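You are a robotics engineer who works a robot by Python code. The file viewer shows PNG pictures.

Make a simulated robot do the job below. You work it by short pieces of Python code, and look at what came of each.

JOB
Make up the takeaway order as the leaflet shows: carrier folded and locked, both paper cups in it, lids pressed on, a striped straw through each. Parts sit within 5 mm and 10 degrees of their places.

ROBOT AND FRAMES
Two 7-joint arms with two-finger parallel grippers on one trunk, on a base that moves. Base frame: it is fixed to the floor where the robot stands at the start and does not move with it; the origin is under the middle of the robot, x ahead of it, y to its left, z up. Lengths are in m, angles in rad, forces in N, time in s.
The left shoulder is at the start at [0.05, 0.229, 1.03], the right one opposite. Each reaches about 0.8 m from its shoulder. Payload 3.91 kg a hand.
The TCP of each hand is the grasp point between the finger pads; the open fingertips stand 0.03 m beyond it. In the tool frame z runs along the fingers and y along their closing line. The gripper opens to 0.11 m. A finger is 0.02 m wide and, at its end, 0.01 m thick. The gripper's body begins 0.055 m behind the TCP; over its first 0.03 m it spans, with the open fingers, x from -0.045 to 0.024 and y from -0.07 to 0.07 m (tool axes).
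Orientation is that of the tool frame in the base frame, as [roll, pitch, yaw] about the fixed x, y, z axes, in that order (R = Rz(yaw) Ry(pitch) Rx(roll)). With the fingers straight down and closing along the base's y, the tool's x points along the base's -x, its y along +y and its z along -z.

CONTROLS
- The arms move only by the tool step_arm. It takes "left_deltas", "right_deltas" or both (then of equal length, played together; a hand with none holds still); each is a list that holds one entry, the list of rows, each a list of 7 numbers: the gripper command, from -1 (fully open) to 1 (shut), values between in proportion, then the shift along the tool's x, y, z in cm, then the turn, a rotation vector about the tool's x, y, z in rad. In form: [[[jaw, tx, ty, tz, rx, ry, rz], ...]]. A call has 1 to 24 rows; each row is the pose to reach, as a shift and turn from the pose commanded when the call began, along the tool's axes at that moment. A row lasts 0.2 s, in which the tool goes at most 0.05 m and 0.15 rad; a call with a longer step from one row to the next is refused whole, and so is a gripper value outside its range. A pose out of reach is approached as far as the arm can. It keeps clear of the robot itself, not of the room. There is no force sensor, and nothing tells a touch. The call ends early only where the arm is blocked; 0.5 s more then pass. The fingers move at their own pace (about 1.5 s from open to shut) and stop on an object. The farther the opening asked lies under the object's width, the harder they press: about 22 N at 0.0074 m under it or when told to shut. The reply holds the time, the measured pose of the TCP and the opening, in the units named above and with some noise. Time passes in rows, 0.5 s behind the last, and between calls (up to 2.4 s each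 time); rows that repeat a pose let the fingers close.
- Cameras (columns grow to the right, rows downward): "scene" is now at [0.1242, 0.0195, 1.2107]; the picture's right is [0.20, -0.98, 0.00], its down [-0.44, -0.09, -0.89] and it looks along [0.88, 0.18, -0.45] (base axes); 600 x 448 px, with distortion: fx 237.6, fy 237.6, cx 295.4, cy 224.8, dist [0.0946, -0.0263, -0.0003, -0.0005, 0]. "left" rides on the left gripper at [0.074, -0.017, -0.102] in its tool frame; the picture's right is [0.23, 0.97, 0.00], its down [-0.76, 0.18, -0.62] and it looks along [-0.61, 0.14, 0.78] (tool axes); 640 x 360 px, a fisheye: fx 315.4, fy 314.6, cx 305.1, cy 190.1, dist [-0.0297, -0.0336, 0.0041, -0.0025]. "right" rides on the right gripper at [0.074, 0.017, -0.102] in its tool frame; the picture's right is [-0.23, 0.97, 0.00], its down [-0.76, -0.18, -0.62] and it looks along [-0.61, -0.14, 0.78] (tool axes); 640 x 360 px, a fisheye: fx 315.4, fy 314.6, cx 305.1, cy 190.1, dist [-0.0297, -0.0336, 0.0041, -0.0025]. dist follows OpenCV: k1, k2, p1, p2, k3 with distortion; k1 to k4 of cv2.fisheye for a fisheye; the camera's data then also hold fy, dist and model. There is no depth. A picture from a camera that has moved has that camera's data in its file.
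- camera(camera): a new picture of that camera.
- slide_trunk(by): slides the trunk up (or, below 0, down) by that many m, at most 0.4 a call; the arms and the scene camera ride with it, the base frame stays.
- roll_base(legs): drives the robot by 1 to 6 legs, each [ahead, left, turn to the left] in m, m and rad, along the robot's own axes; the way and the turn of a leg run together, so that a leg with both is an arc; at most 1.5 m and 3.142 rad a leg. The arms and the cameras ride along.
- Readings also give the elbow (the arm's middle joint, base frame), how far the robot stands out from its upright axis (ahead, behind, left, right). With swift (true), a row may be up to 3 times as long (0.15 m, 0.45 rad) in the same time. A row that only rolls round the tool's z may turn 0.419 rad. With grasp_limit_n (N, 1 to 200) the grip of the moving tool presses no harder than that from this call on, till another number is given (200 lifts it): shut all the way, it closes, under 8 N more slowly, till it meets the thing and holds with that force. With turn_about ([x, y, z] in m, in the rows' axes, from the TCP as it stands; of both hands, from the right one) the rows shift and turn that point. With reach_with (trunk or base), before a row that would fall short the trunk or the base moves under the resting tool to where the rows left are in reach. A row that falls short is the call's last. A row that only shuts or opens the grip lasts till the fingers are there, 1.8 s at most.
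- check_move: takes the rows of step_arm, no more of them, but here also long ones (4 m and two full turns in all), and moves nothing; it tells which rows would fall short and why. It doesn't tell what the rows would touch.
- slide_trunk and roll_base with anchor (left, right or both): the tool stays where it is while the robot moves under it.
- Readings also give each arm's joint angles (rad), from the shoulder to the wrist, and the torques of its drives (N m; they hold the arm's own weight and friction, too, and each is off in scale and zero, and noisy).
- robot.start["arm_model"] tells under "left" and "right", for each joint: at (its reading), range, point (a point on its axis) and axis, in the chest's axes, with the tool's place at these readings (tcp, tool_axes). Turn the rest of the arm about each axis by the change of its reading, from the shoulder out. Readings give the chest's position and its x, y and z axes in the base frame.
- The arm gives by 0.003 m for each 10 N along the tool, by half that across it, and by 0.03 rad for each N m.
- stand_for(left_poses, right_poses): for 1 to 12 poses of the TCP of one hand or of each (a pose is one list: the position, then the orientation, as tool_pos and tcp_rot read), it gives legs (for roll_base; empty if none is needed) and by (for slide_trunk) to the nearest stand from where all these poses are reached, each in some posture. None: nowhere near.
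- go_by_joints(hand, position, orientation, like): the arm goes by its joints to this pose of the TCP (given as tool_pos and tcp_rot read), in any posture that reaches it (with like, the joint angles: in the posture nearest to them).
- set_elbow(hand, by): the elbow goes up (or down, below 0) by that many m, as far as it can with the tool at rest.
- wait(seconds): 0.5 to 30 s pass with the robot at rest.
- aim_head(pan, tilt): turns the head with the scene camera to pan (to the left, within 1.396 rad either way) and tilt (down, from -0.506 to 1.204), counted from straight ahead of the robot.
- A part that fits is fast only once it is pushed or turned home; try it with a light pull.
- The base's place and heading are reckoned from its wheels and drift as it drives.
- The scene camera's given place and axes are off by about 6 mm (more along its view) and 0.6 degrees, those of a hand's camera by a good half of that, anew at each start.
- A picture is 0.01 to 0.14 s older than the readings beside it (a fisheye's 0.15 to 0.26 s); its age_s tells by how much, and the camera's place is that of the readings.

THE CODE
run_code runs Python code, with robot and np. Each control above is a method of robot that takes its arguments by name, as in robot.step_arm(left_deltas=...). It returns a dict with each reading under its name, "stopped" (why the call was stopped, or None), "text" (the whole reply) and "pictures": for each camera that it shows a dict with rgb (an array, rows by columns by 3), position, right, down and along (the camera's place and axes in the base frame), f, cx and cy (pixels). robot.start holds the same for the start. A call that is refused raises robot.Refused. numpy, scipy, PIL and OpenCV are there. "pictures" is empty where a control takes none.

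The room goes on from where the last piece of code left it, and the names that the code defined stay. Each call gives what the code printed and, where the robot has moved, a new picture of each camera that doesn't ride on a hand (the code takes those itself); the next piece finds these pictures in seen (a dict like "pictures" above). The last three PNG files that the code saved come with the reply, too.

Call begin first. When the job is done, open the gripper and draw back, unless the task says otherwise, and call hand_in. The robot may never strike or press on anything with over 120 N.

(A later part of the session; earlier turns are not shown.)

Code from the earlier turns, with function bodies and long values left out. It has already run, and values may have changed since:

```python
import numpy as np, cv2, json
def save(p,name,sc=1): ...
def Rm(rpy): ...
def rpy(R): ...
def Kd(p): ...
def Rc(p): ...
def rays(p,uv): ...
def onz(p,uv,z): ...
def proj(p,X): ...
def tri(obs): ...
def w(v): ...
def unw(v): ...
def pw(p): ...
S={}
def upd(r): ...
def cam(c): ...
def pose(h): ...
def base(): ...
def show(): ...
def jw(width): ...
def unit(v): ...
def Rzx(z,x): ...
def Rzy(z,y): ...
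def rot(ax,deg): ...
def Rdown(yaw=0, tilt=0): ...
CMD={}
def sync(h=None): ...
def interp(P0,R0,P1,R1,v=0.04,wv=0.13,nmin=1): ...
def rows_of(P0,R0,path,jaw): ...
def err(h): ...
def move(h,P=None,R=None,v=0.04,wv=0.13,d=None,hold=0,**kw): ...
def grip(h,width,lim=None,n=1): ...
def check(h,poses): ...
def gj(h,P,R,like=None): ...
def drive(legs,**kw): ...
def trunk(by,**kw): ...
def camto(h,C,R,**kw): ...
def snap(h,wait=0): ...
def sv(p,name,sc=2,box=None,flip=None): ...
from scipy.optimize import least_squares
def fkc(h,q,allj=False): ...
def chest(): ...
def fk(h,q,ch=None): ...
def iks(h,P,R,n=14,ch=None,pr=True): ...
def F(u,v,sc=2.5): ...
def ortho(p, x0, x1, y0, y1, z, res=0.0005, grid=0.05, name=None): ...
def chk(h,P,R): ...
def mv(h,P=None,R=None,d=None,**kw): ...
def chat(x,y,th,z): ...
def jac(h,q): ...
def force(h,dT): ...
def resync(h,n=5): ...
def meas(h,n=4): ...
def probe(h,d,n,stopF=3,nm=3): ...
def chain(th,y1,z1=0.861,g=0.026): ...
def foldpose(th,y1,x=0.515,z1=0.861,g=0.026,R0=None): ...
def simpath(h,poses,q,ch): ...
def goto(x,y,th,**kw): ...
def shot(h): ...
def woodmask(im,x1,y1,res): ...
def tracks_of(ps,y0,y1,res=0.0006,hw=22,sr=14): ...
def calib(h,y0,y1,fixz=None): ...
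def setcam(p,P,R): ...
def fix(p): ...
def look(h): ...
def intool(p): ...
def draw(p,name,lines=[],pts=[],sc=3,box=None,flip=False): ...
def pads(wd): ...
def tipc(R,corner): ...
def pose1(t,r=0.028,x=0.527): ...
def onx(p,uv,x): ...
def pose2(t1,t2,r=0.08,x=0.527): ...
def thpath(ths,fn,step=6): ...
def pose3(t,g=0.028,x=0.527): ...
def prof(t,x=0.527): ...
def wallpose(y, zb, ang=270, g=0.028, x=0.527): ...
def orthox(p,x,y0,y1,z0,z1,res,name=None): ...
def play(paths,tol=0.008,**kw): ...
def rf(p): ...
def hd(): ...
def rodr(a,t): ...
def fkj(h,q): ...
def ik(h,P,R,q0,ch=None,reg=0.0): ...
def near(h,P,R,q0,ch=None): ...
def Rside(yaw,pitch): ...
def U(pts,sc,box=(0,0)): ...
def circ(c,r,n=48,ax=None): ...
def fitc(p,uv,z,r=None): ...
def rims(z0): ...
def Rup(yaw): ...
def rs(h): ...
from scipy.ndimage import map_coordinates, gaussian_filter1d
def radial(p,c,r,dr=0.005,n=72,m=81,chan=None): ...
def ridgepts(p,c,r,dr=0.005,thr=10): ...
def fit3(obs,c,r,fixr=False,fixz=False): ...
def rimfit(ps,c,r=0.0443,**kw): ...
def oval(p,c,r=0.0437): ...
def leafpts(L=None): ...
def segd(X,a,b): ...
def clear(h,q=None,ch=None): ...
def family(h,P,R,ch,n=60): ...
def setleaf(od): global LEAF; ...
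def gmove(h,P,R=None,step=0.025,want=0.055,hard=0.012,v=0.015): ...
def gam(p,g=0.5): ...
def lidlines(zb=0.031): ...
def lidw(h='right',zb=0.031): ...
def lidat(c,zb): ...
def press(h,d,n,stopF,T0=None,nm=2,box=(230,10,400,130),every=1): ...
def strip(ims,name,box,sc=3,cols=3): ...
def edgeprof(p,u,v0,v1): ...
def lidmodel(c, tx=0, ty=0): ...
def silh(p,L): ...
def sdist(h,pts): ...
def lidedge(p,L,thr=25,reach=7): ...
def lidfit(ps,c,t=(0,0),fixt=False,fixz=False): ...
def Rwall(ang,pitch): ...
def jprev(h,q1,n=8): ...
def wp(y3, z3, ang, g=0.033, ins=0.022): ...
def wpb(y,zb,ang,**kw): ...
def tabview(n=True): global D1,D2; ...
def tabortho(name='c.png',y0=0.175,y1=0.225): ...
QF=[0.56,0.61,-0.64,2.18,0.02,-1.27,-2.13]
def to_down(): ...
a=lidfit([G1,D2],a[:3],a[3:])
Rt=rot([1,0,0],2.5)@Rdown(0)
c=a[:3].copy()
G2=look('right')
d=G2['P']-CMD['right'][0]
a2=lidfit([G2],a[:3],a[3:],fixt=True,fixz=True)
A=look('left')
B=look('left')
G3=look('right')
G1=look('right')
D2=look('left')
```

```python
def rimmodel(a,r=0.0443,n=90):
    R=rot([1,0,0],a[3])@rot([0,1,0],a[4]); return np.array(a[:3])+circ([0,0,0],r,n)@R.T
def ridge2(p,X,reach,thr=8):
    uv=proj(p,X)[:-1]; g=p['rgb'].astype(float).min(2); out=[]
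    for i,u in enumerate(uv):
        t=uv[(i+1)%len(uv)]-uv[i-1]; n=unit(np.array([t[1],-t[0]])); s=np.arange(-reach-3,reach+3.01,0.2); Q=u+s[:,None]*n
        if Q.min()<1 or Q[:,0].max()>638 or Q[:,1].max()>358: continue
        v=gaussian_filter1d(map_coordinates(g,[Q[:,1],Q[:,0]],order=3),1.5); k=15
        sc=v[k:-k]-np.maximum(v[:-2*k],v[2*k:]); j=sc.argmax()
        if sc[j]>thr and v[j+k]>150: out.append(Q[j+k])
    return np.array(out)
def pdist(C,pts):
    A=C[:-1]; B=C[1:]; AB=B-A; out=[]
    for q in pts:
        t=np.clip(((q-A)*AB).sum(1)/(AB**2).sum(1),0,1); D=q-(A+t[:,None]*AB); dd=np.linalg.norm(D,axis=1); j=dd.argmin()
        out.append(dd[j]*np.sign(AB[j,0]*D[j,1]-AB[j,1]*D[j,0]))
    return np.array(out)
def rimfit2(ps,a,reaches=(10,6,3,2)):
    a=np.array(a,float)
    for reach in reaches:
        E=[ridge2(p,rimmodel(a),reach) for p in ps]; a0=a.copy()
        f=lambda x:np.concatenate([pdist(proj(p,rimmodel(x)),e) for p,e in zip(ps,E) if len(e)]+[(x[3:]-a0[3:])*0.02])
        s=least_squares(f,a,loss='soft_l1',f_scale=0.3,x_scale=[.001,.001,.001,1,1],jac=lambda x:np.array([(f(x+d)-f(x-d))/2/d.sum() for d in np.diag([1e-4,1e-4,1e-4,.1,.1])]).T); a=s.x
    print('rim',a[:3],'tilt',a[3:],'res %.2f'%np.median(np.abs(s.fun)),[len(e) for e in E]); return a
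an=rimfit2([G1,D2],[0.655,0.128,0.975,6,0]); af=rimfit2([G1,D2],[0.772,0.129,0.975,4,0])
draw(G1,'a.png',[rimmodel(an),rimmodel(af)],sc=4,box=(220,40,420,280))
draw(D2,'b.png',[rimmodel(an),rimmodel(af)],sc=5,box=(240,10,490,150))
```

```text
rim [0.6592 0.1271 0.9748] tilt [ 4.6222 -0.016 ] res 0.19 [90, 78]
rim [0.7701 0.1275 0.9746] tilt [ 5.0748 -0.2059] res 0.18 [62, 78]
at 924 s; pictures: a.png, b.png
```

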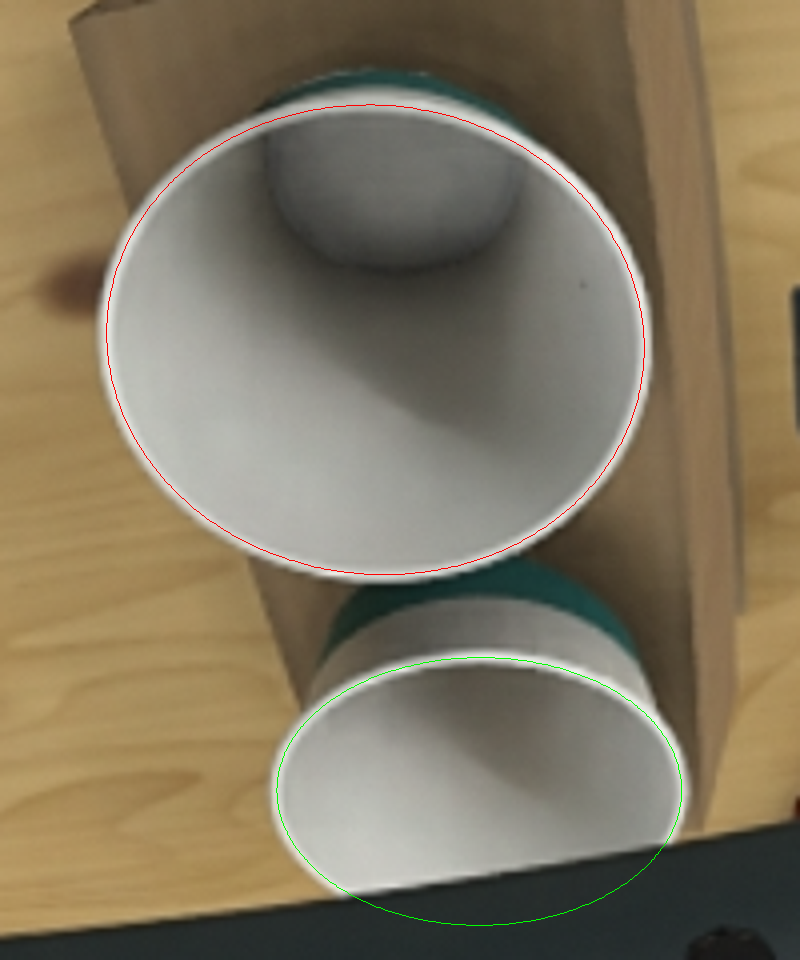

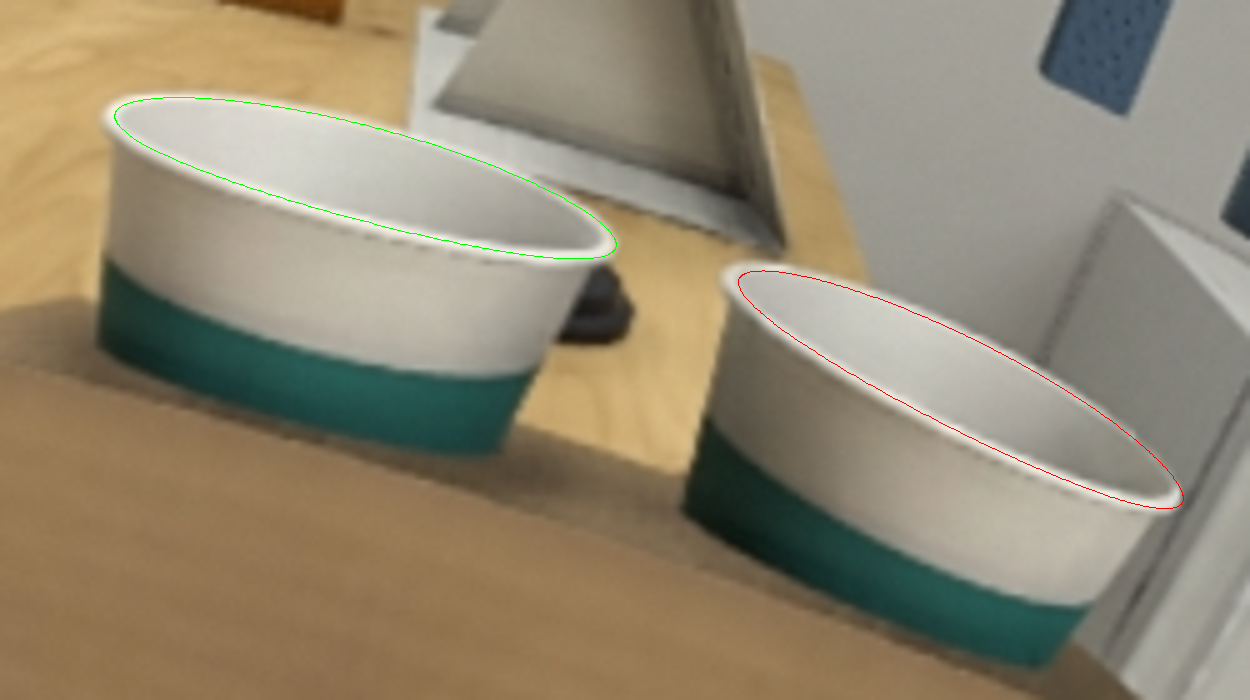

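```python
def cuptake(a,first=0.012):
    Rt=rot([1,0,0],a[3])@rot([0,1,0],a[4])@Rdown(0)
    assert mv('right',a[:3]-Rt@[0,0,0.05],Rt,v=0.02)
    upd(robot.wait(seconds=0.5)); G=look('right'); d=G['P']-CMD['right'][0]
    a2=rimfit2([G,look('left')],a,(4,2)); print(d)
    move('right',a2[:3]-Rt@[0,0,0.018]-d*[1,1,0],Rt,v=0.008)
    grip('right',0.0,lim=3.5)
    for i in range(4): upd(robot.wait(seconds=0.7)); print(S['right_gripper_width'],end=' ')
    A=look('left')
    move('right',d=-Rt[:,2]*first,v=0.003); upd(robot.wait(seconds=0.5))
    B=look('left'); strip([A,B],'b.png',(200,0,520,250),sc=2,cols=2)
    G3=look('right'); sv(G3,'a.png',3,box=(170,0,450,260)); print(S['right_gripper_width'])
cuptake(an)
```

```text
rim [0.6601 0.1275 0.9747] tilt [4.6601 0.0233] res 0.23 [90, 64]
[ 0.0009  0.0013 -0.0001]
right width 0.0905
0.0884 0.0877 0.0871 0.0871 0.0871
at 936 s; pictures: scene, b.png, a.png
```

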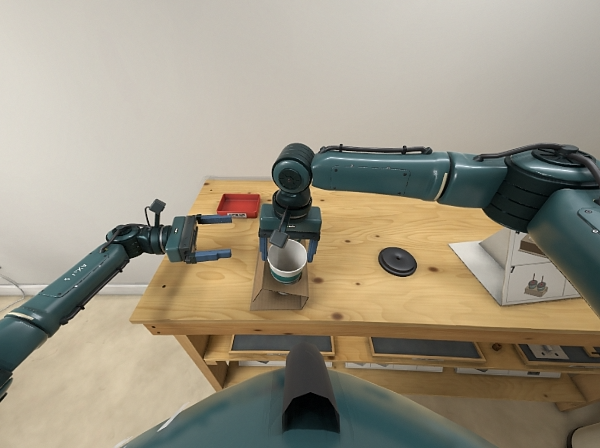

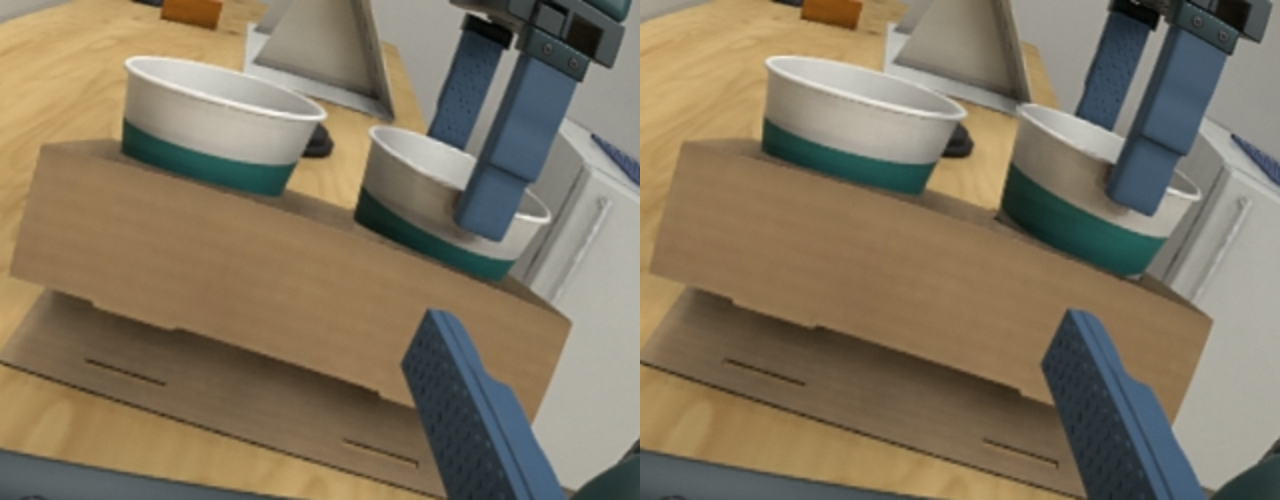

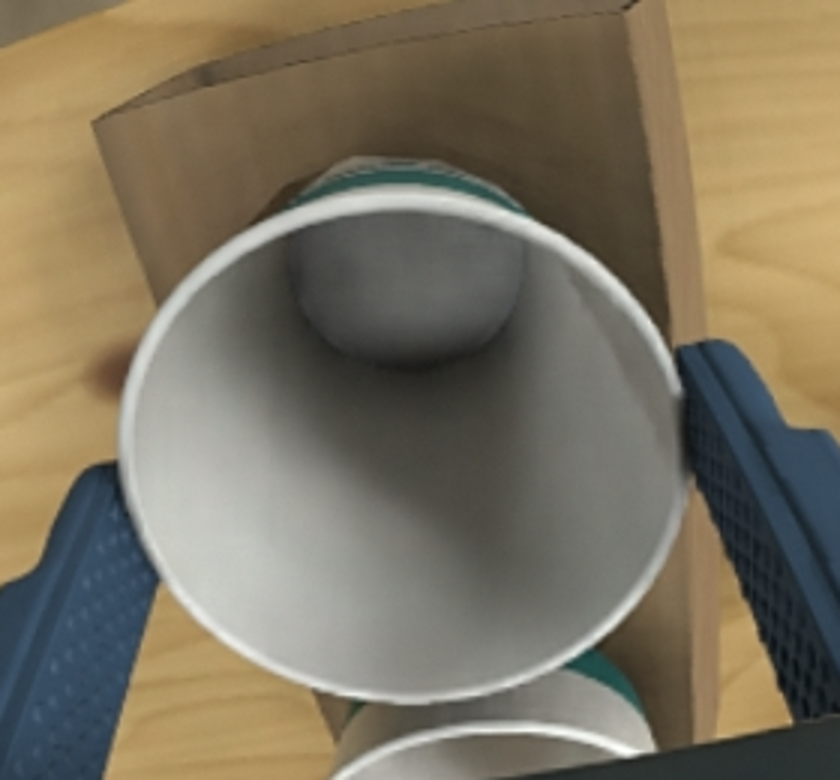

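```python
def cupput(xy,zfloor=0.860):
    assert mv('right',[xy[0],xy[1],CMD['right'][0][2]],Rdown(0),v=0.025)
    assert mv('right',[xy[0],xy[1],zfloor+0.110+0.018+0.004],v=0.02)
    probe('right',[0,0,-0.001],7,stopF=1.2,nm=2)
    grip('right',0.11,n=2)
    mv('right',d=[0,0,0.06],v=0.015)
mv('right',d=-CMD['right'][1][:,2]*0.095,v=0.012)
sv(look('left'),'c.png',2)
cupput([0.655,-0.04])
mv('right',[0.765,0.125,1.06],v=0.03); upd(robot.wait(seconds=0.5))
G1=look('right'); D2=look('left')
af=rimfit2([G1,D2],af); draw(G1,'a.png',[rimmodel(af)],sc=2)
```

```text
0 cmd [ 0.655 -0.04   0.991] meas [ 0.6554 -0.0401  0.9912] fk [ 0.6548 -0.0392  0.9911] F [-0.2 -1.3  1. ]
1 cmd [ 0.655 -0.04   0.99 ] meas [ 0.6558 -0.0395  0.9906] fk [ 0.6547 -0.0392  0.9901] F [-0.1 -1.6  0.4]
2 cmd [ 0.655 -0.04   0.989] meas [ 0.6557 -0.0394  0.9901] fk [ 0.6556 -0.0394  0.99  ] F [ 0.7 -1.3  2.5]
right width 0.11
rim [0.7713 0.1231 0.9751] tilt [ 7.075  -0.1011] res 0.20 [90, 73]
at 952 s; pictures: scene, c.png, a.png
```

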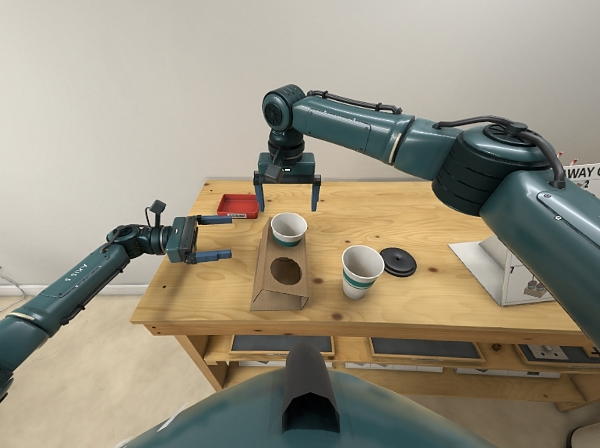

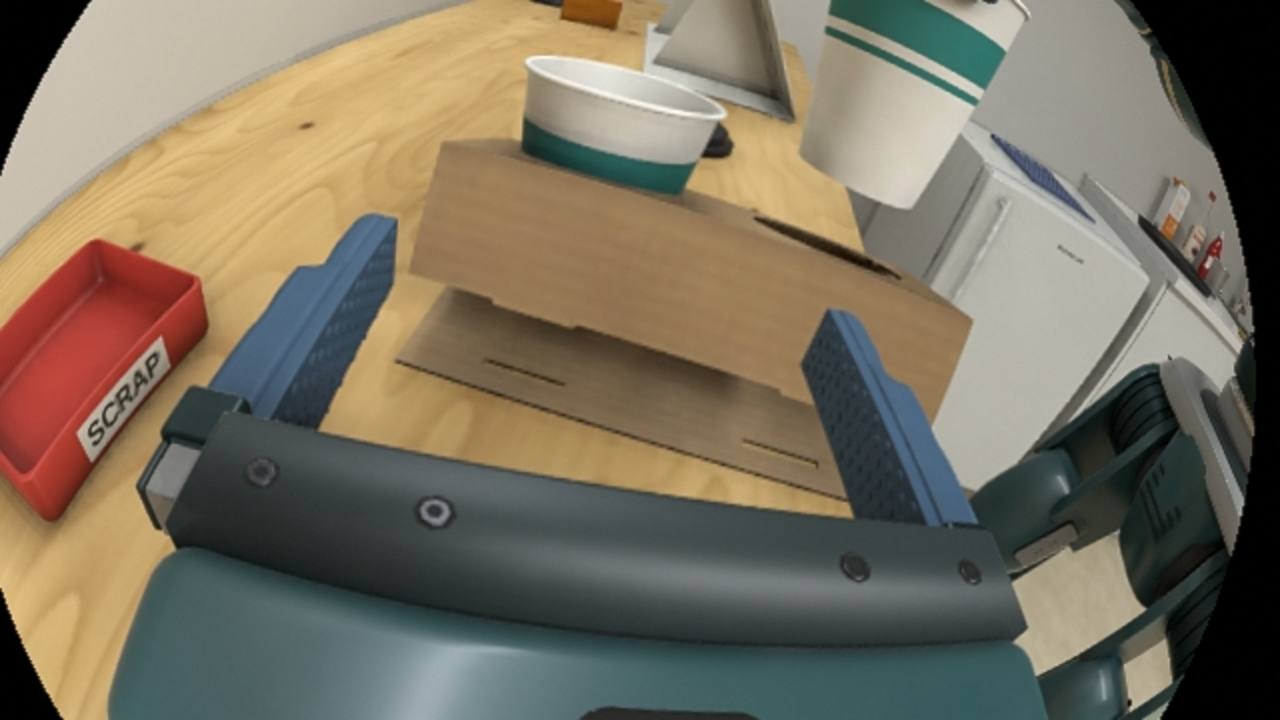

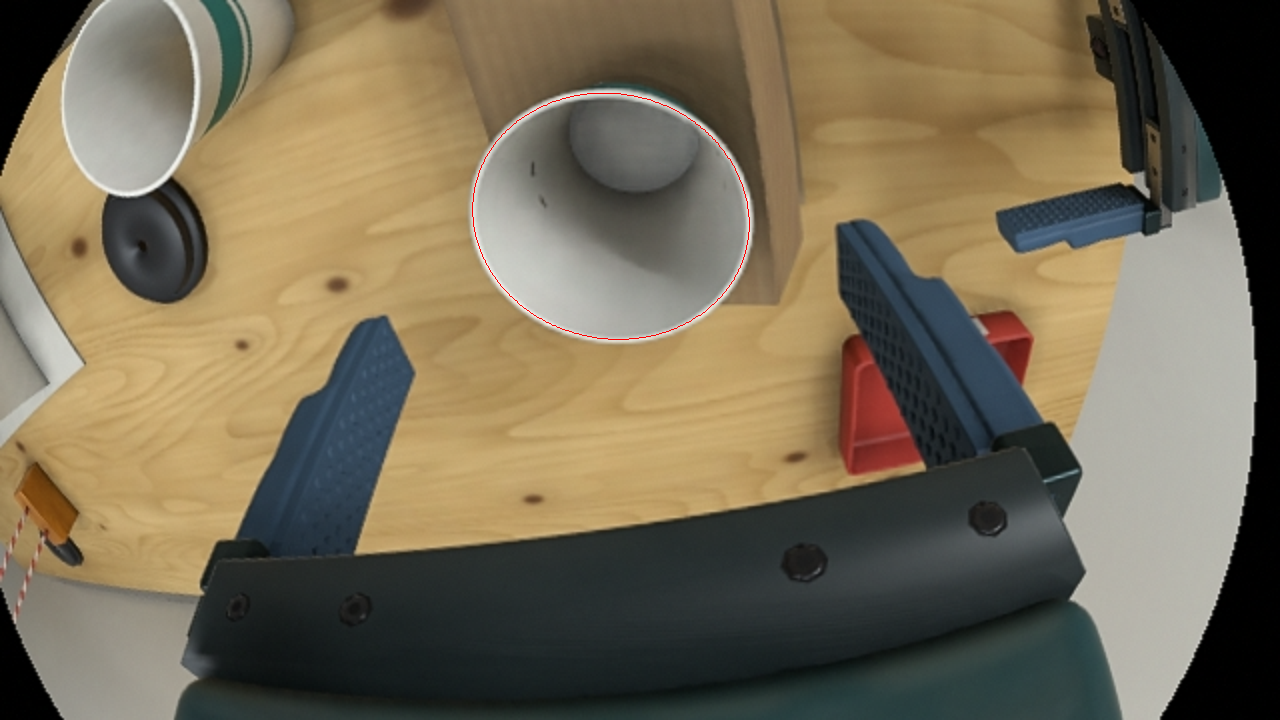

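```python
cuptake(af,first=0.02)
```

```text
rim [0.7711 0.1233 0.9753] tilt [ 6.9054 -0.17  ] res 0.21 [89, 64]
[0.0001 0.0008 0.0005]
right width 0.091
0.0882 0.0874 0.0873 0.0874 0.0874
at 964 s; pictures: scene, b.png, a.png
```

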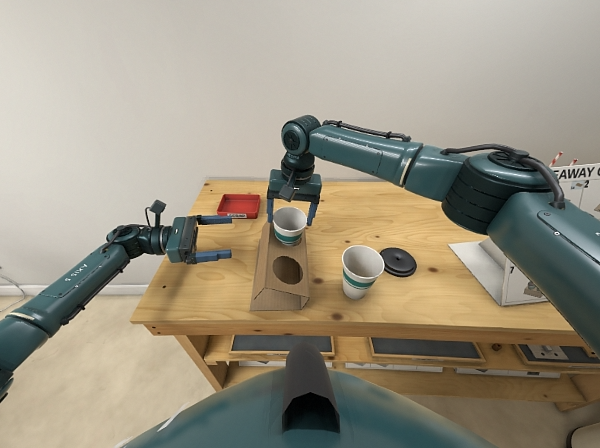

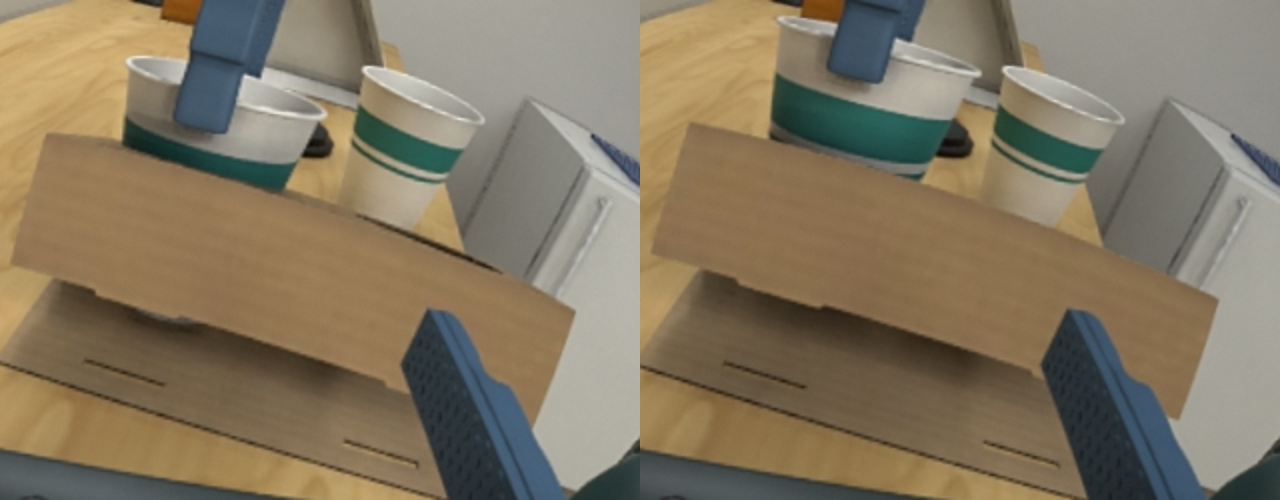

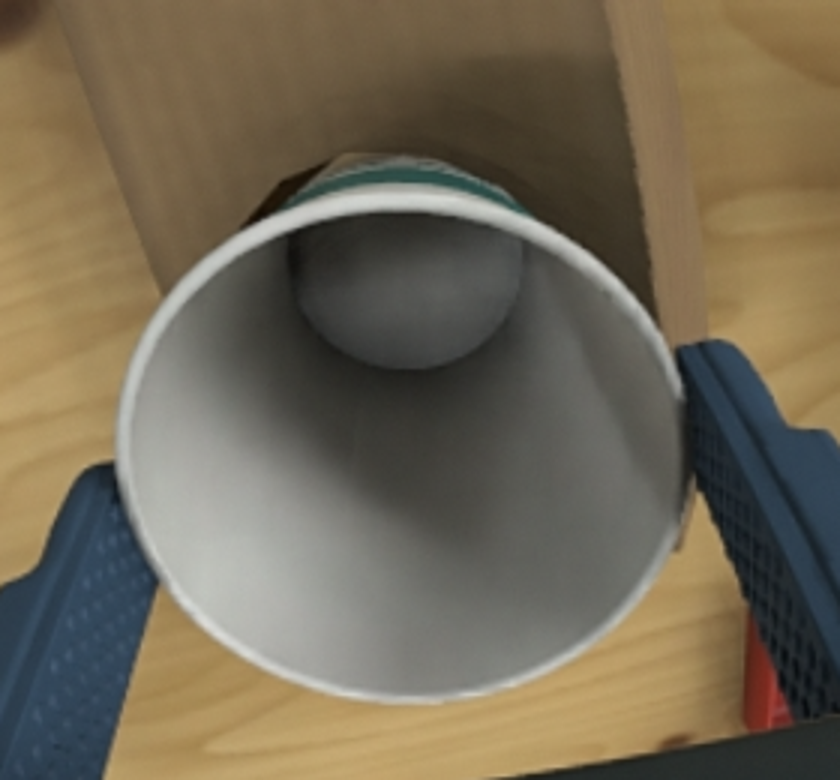

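```python
mv('right',d=-CMD['right'][1][:,2]*0.06+[0,-0.004,0],v=0.008)
mv('right',d=[0,-0.008,0.04],v=0.012)
sv(look('left'),'c.png',2); print(S['right_gripper_width'])
cupput([0.80,-0.04])
mv('right',[0.72,-0.04,1.10],v=0.03); upd(robot.wait(seconds=0.5))
G1=look('right'); sv(G1,'a.png',2); show()
```

```text
0.0874
0 cmd [ 0.8   -0.04   0.991] meas [ 0.7992 -0.0404  0.991 ] fk [ 0.7991 -0.0382  0.9914] F [-0.3 -1.1  0.7]
1 cmd [ 0.8  -0.04  0.99] meas [ 0.8001 -0.0394  0.9904] fk [ 0.7999 -0.0381  0.9903] F [ 0.  -0.3  0.8]
2 cmd [ 0.8   -0.04   0.989] meas [ 0.8003 -0.0395  0.9889] fk [ 0.8001 -0.0381  0.9886] F [-0.2 -0.4  0.2]
3 cmd [ 0.8   -0.04   0.988] meas [ 0.8004 -0.0388  0.9885] fk [ 0.8    -0.0381  0.9887] F [ 0.2 -0.6  2.5]
right width 0.11
left [0.7408 0.2953 0.9658] z [ 0.1774 -0.9801 -0.0886] y [-0.984  -0.1784  0.0026] w 0.1099 elb [0.4115 0.5256 1.0216] q [ 0.56  0.69 -0.59  1.22 -0.79  1.2  -1.63]
right [ 0.7205 -0.0408  1.0995] z [-0.002   0.0026 -1.    ] y [0.0014 1.     0.0026] w 0.11 elb [ 0.5356 -0.2719  1.2517] q [ 1.68  0.57 -1.51  1.53  1.66 -1.7   0.97]
base [ 0.2171  0.1042 -0.002 ] chest [0.2156 0.107  1.2218] t 982.6 out [0.594, 0.295, 0.488, 0.444]
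at 983 s; pictures: scene, c.png, a.png
```

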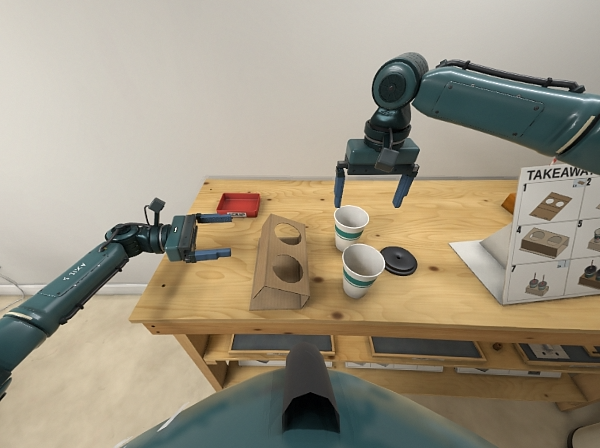

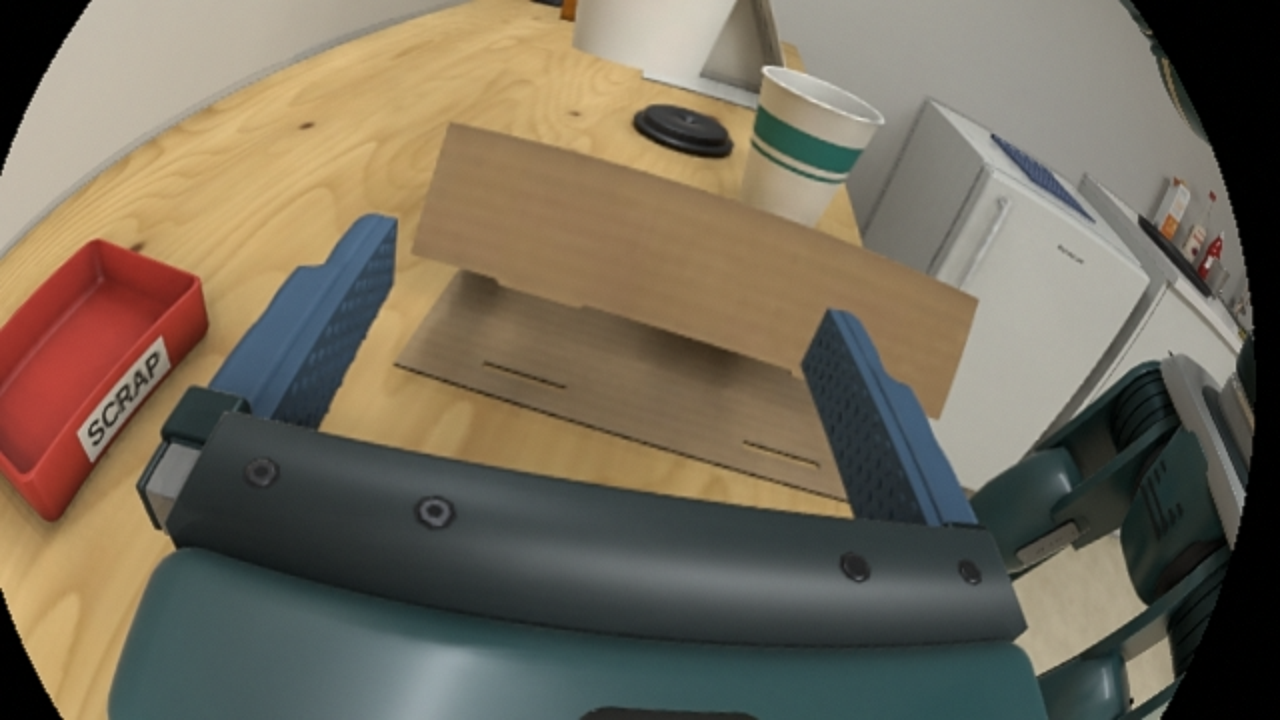

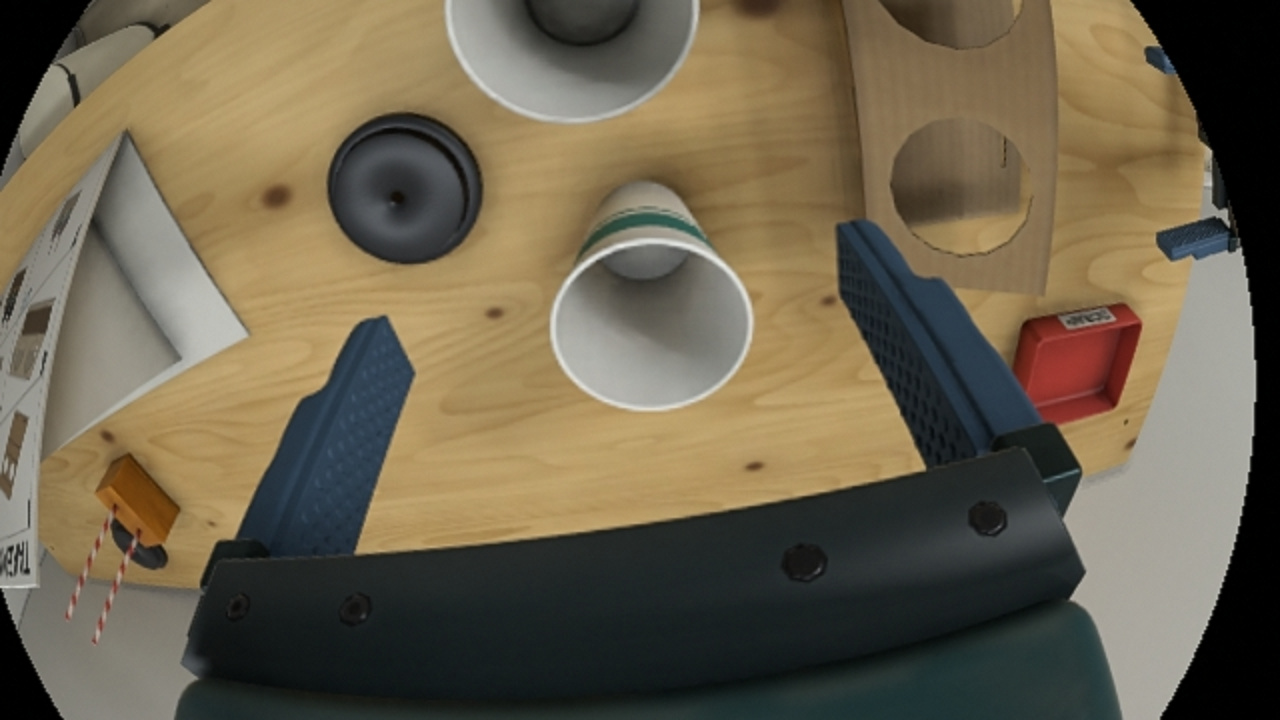

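```python
mv('right',[0.70,-0.04,1.14],v=0.03)
mv('left',[0.72,0.34,1.08],Rside(-80,30),v=0.03)
goto(0.125,base()[1],0.0); show()
P=np.array([0.66,-0.06,1.13]); R=Rwall(260,20)
q=near('right',P,R,QF); jprev('right',q,5)
print('left'); o=iks('left',[0.66,0.30,1.08],Rdown(-90),n=10)
for q,m in o: jprev('left',q,5); print()
```

```text
base [ 0.1259  0.1061 -0.001 ]
left [0.6298 0.3404 1.0806] z [ 0.1506 -0.8527 -0.5002] y [-0.9846 -0.1747  0.0013] w 0.1099 elb [0.3183 0.5882 1.1157] q [ 0.86  1.   -0.7   1.57 -1.04  1.24 -1.09]
right [ 0.6084 -0.0395  1.1398] z [-0.002   0.0026 -1.    ] y [0.0014 1.     0.0026] w 0.11 elb [ 0.4385 -0.2799  1.2673] q [ 1.74  0.59 -1.46  1.59  1.72 -1.77  1.02]
base [ 0.1259  0.1061 -0.001 ] chest [0.1235 0.1063 1.2218] t 986.2 out [0.574, 0.295, 0.553, 0.451]
like [ 0.73  0.64 -0.7   2.2   0.14 -1.37 -2.09] err 0.000 margin 0.32 elbow [ 0.36 -0.3   1.04]
  tip [ 0.61 -0.04  1.11] cam [ 0.53 -0.04  1.24] wrist [ 0.61 -0.04  1.33] elb [ 0.44 -0.28  1.27]
  tip [ 0.64 -0.02  1.07] cam [ 0.56 -0.08  1.18] wrist [ 0.58 -0.03  1.28] elb [ 0.44 -0.28  1.21]
  tip [ 0.67 -0.01  1.06] cam [ 0.6  -0.1   1.16] wrist [ 0.55 -0.04  1.24] elb [ 0.42 -0.29  1.14]
  tip [ 0.69 -0.02  1.08] cam [ 0.62 -0.09  1.19] wrist [ 0.52 -0.05  1.22] elb [ 0.4  -0.29  1.09]
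  tip [ 0.69 -0.06  1.12] cam [ 0.59 -0.08  1.23] wrist [ 0.48 -0.07  1.19] elb [ 0.36 -0.3   1.04]
left
[ 1.85  0.6  -1.86  1.41 -1.32  1.49  2.34] margin 0.52 elbow [0.43 0.49 1.29]
[ 1.81  0.61 -1.78  1.41  1.77 -1.53 -0.79] margin 0.48 elbow [0.43 0.5  1.28]
  tip [0.63 0.32 1.06] cam [0.62 0.39 1.19] wrist [0.6  0.5  1.18] elb [0.32 0.59 1.12]
  tip [0.63 0.27 1.05] cam [0.69 0.34 1.17] wrist [0.63 0.44 1.19] elb [0.36 0.57 1.14]
  tip [0.63 0.25 1.03] cam [0.71 0.32 1.13] wrist [0.65 0.38 1.21] elb [0.4  0.54 1.18]
  tip [0.64 0.26 1.03] cam [0.7  0.35 1.13] wrist [0.66 0.33 1.24] elb [0.42 0.52 1.23]
  tip [0.66 0.3  1.05] cam [0.66 0.37 1.18] wrist [0.66 0.3  1.27] elb [0.43 0.49 1.29]

  tip [0.63 0.32 1.06] cam [0.62 0.39 1.19] wrist [0.6  0.5  1.18] elb [0.32 0.59 1.12]
  tip [0.73 0.25 1.22] cam [0.69 0.39 1.27] wrist [0.63 0.44 1.19] elb [0.36 0.57 1.14]
  tip [0.84 0.27 1.22] cam [0.76 0.4  1.24] wrist [0.65 0.38 1.21] elb [0.4  0.55 1.17]
  tip [0.82 0.29 1.1 ] cam [0.74 0.39 1.18] wrist [0.66 0.33 1.24] elb [0.42 0.52 1.22]
  tip [0.66 0.3  1.05] cam [0.66 0.37 1.18] wrist [0.66 0.3  1.27] elb [0.43 0.5  1.28]
at 986 s; pictures: scene
```

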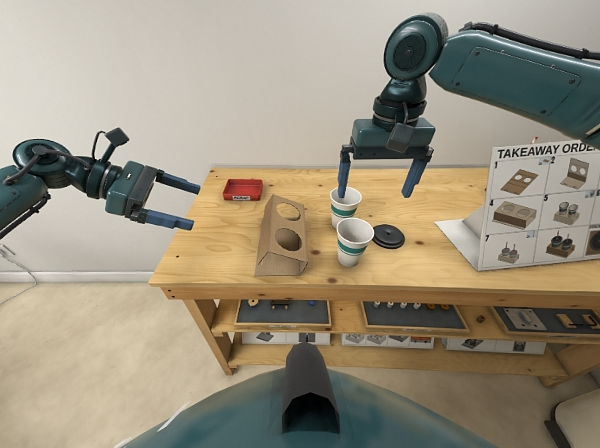

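```python
QLV=[1.85,0.6,-1.86,1.41,-1.32,1.49,2.34]
gj('left',[0.66,0.30,1.08],Rdown(-90),QLV)
def to_front():
    gj('right',[0.66,-0.06,1.13],Rwall(260,20),[0.73,0.64,-0.7,2.2,0.14,-1.37,-2.09])
    assert mv('right',[0.54,0.02,1.04],Rwall(265,20),v=0.03)
    assert mv('right',[0.52,0.15,0.94],Rwall(265,12),v=0.02)
to_front()
mv('left',[0.68,0.29,0.97],Rdown(-90),v=0.02)
upd(robot.wait(seconds=0.5)); show()
D1=look('right'); sv(D1,'a.png',2); D2=look('left'); sv(D2,'b.png',2,flip=True)
```

```text
left [0.6807 0.2915 0.9693] z [ 0.0006 -0.002  -1.    ] y [ 1.     -0.0018  0.0006] w 0.1099 elb [0.452  0.4717 1.2381] q [ 1.66  0.52 -1.92  1.29 -1.41  1.29  2.31]
right [0.5191 0.1508 0.9404] z [ 0.9784  0.0153 -0.2063] y [-0.0023 -0.9964 -0.0845] w 0.11 elb [ 0.4215 -0.1347  1.0369] q [ 0.94  0.1  -1.9   1.86 -0.45 -1.86 -1.27]
base [ 0.1255  0.1061 -0.001 ] chest [0.1242 0.1074 1.222 ] t 1000.6 out [0.626, 0.295, 0.437, 0.304]
at 1002 s; pictures: scene, a.png, b.png
```

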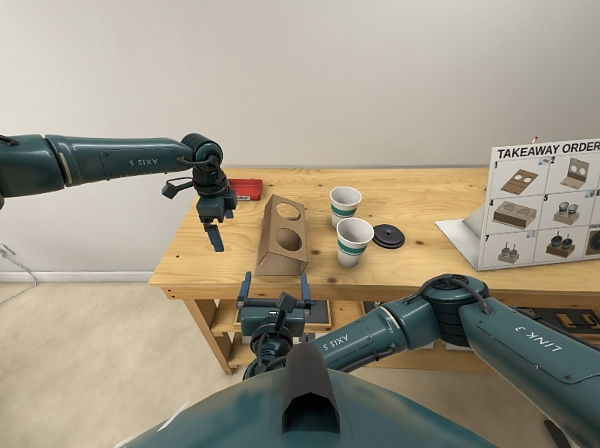

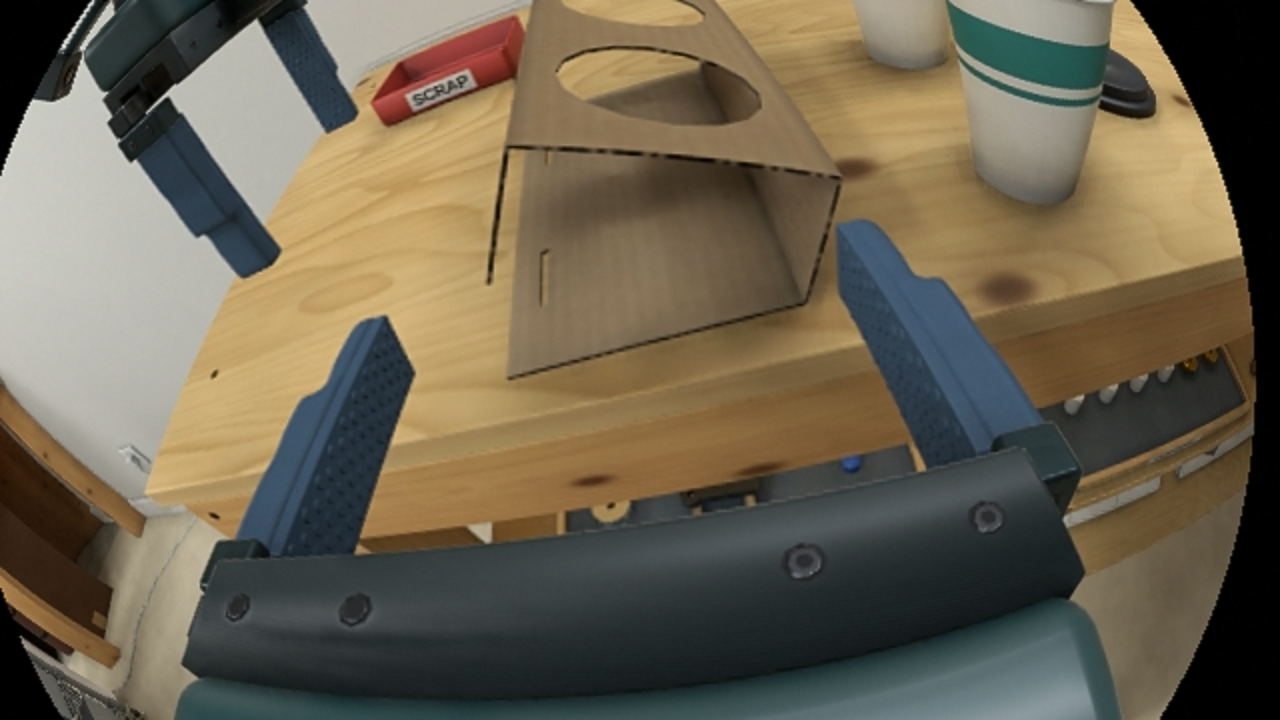

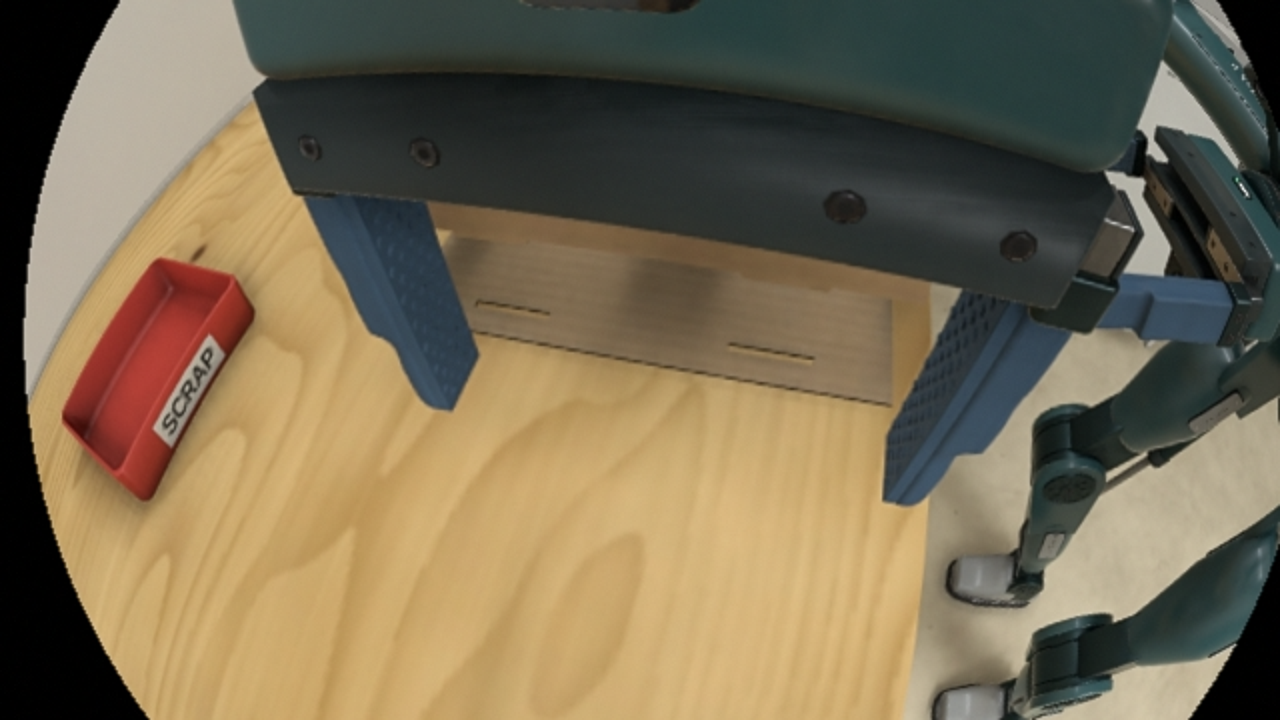

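```python
def profile(p,pts,sc=2):
    q=onz(p,U(pts[:2],sc),0.861); X=q[:,0].mean(); print('floor',q)
    e=onx(p,U(pts,sc),X); d=np.diff(e[1:,1:],axis=0); ang=np.degrees(np.arctan2(d[:,1],-d[:,0]))%360
    print(e); print('angles',np.round(ang,1),np.round(np.diff(np.r_[0,ang]),1),np.linalg.norm(d,axis=1)); return X,e,ang
X0,e,ang=profile(D1,[(508,378),(805,303),(840,177),(508,147),(489,284)])
print(onz(D1,U([(545,251),(544,305),(548,157)],2),0.861))
F2=lambda pts,sc=2:np.array([639,359])-U(pts,sc)
print(onz(D2,F2([(891,404),(472,330),(476,301),(549,313),(729,345),(814,358)]),0.861))
orthox(D1,X0,0.05,0.22,0.84,0.97,0.00015,'a.png'); tabortho()
```

```text
floor [[0.6011 0.2137 0.861 ]
 [0.6022 0.0948 0.861 ]]
[[0.6017 0.214  0.8604]
 [0.6017 0.0949 0.8616]
 [0.6017 0.0777 0.9149]
 [0.6017 0.1718 0.9557]
 [0.6017 0.1993 0.9087]]
angles [ 72.2 156.6 239.6] [72.2 84.4 83.1] [0.056  0.1025 0.0544]
[[0.6753 0.1996 0.861 ]
 [0.6377 0.199  0.861 ]
 [0.7658 0.2008 0.861 ]]
[[0.6028 0.2155 0.861 ]
 [0.7875 0.2187 0.861 ]
 [0.7931 0.202  0.861 ]
 [0.7561 0.2012 0.861 ]
 [0.6747 0.2005 0.861 ]
 [0.6378 0.199  0.861 ]]
at 1002 s; pictures: a.png, c.png
```

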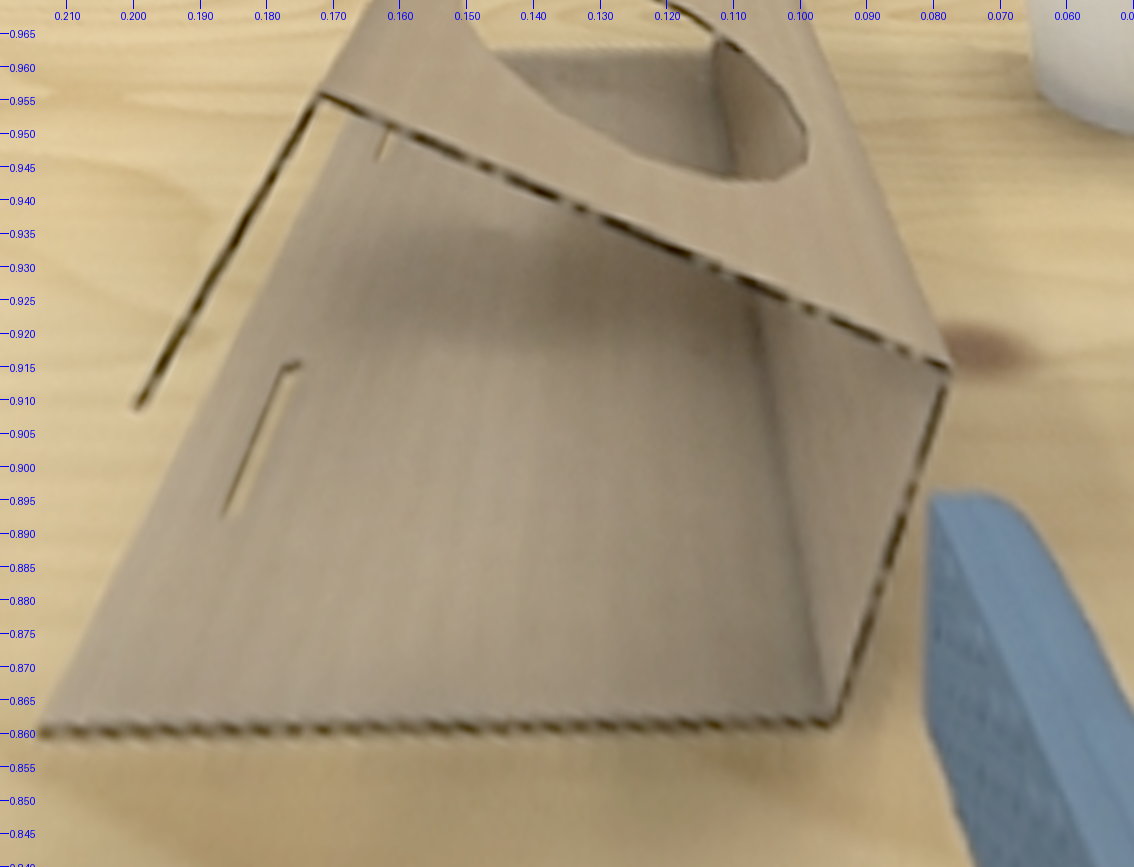

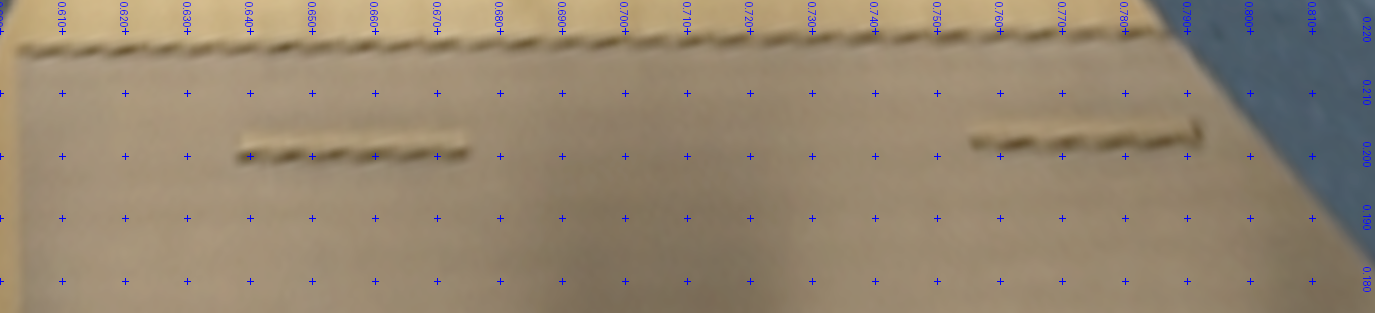

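```python
XE=0.6015
grip('right',0.024,lim=200)
mv('right',*wp(0.1718,0.9557,239.6,ins=-0.02),v=0.02)
mv('right',*wp(0.1720,0.9557,239.6),v=0.012)
grip('right',0.0)
path=[wp(0.172+(0.190-0.172)*t,0.9557+(0.9235-0.9557)*t,239.6+(264-239.6)*t) for t in np.linspace(0,1,16)[1:]]
play({'right':path})
grip('left',0.03)
mv('left',[0.715,0.245,0.915],Rdown(-90),v=0.015)
upd(robot.wait(seconds=0.5))
def views():
    global D1,D2
    D1=look('right'); orthox(D1,XE,0.07,0.23,0.84,0.94,0.00015,'a.png')
    D2=look('left'); sv(D2,'b.png',2,flip=True); tabortho(y0=0.18,y1=0.24)
    print(D1['P'],CMD['right'][0],D2['P'],CMD['left'][0])
views()
```

```text
right width 0.0242
right width 0.0014
left width 0.0319
[0.5952 0.1914 0.8976] [0.5945 0.1926 0.8984] [0.7151 0.2451 0.915 ] [0.715 0.245 0.915]
at 1019 s; pictures: scene, a.png, b.png, c.png
```

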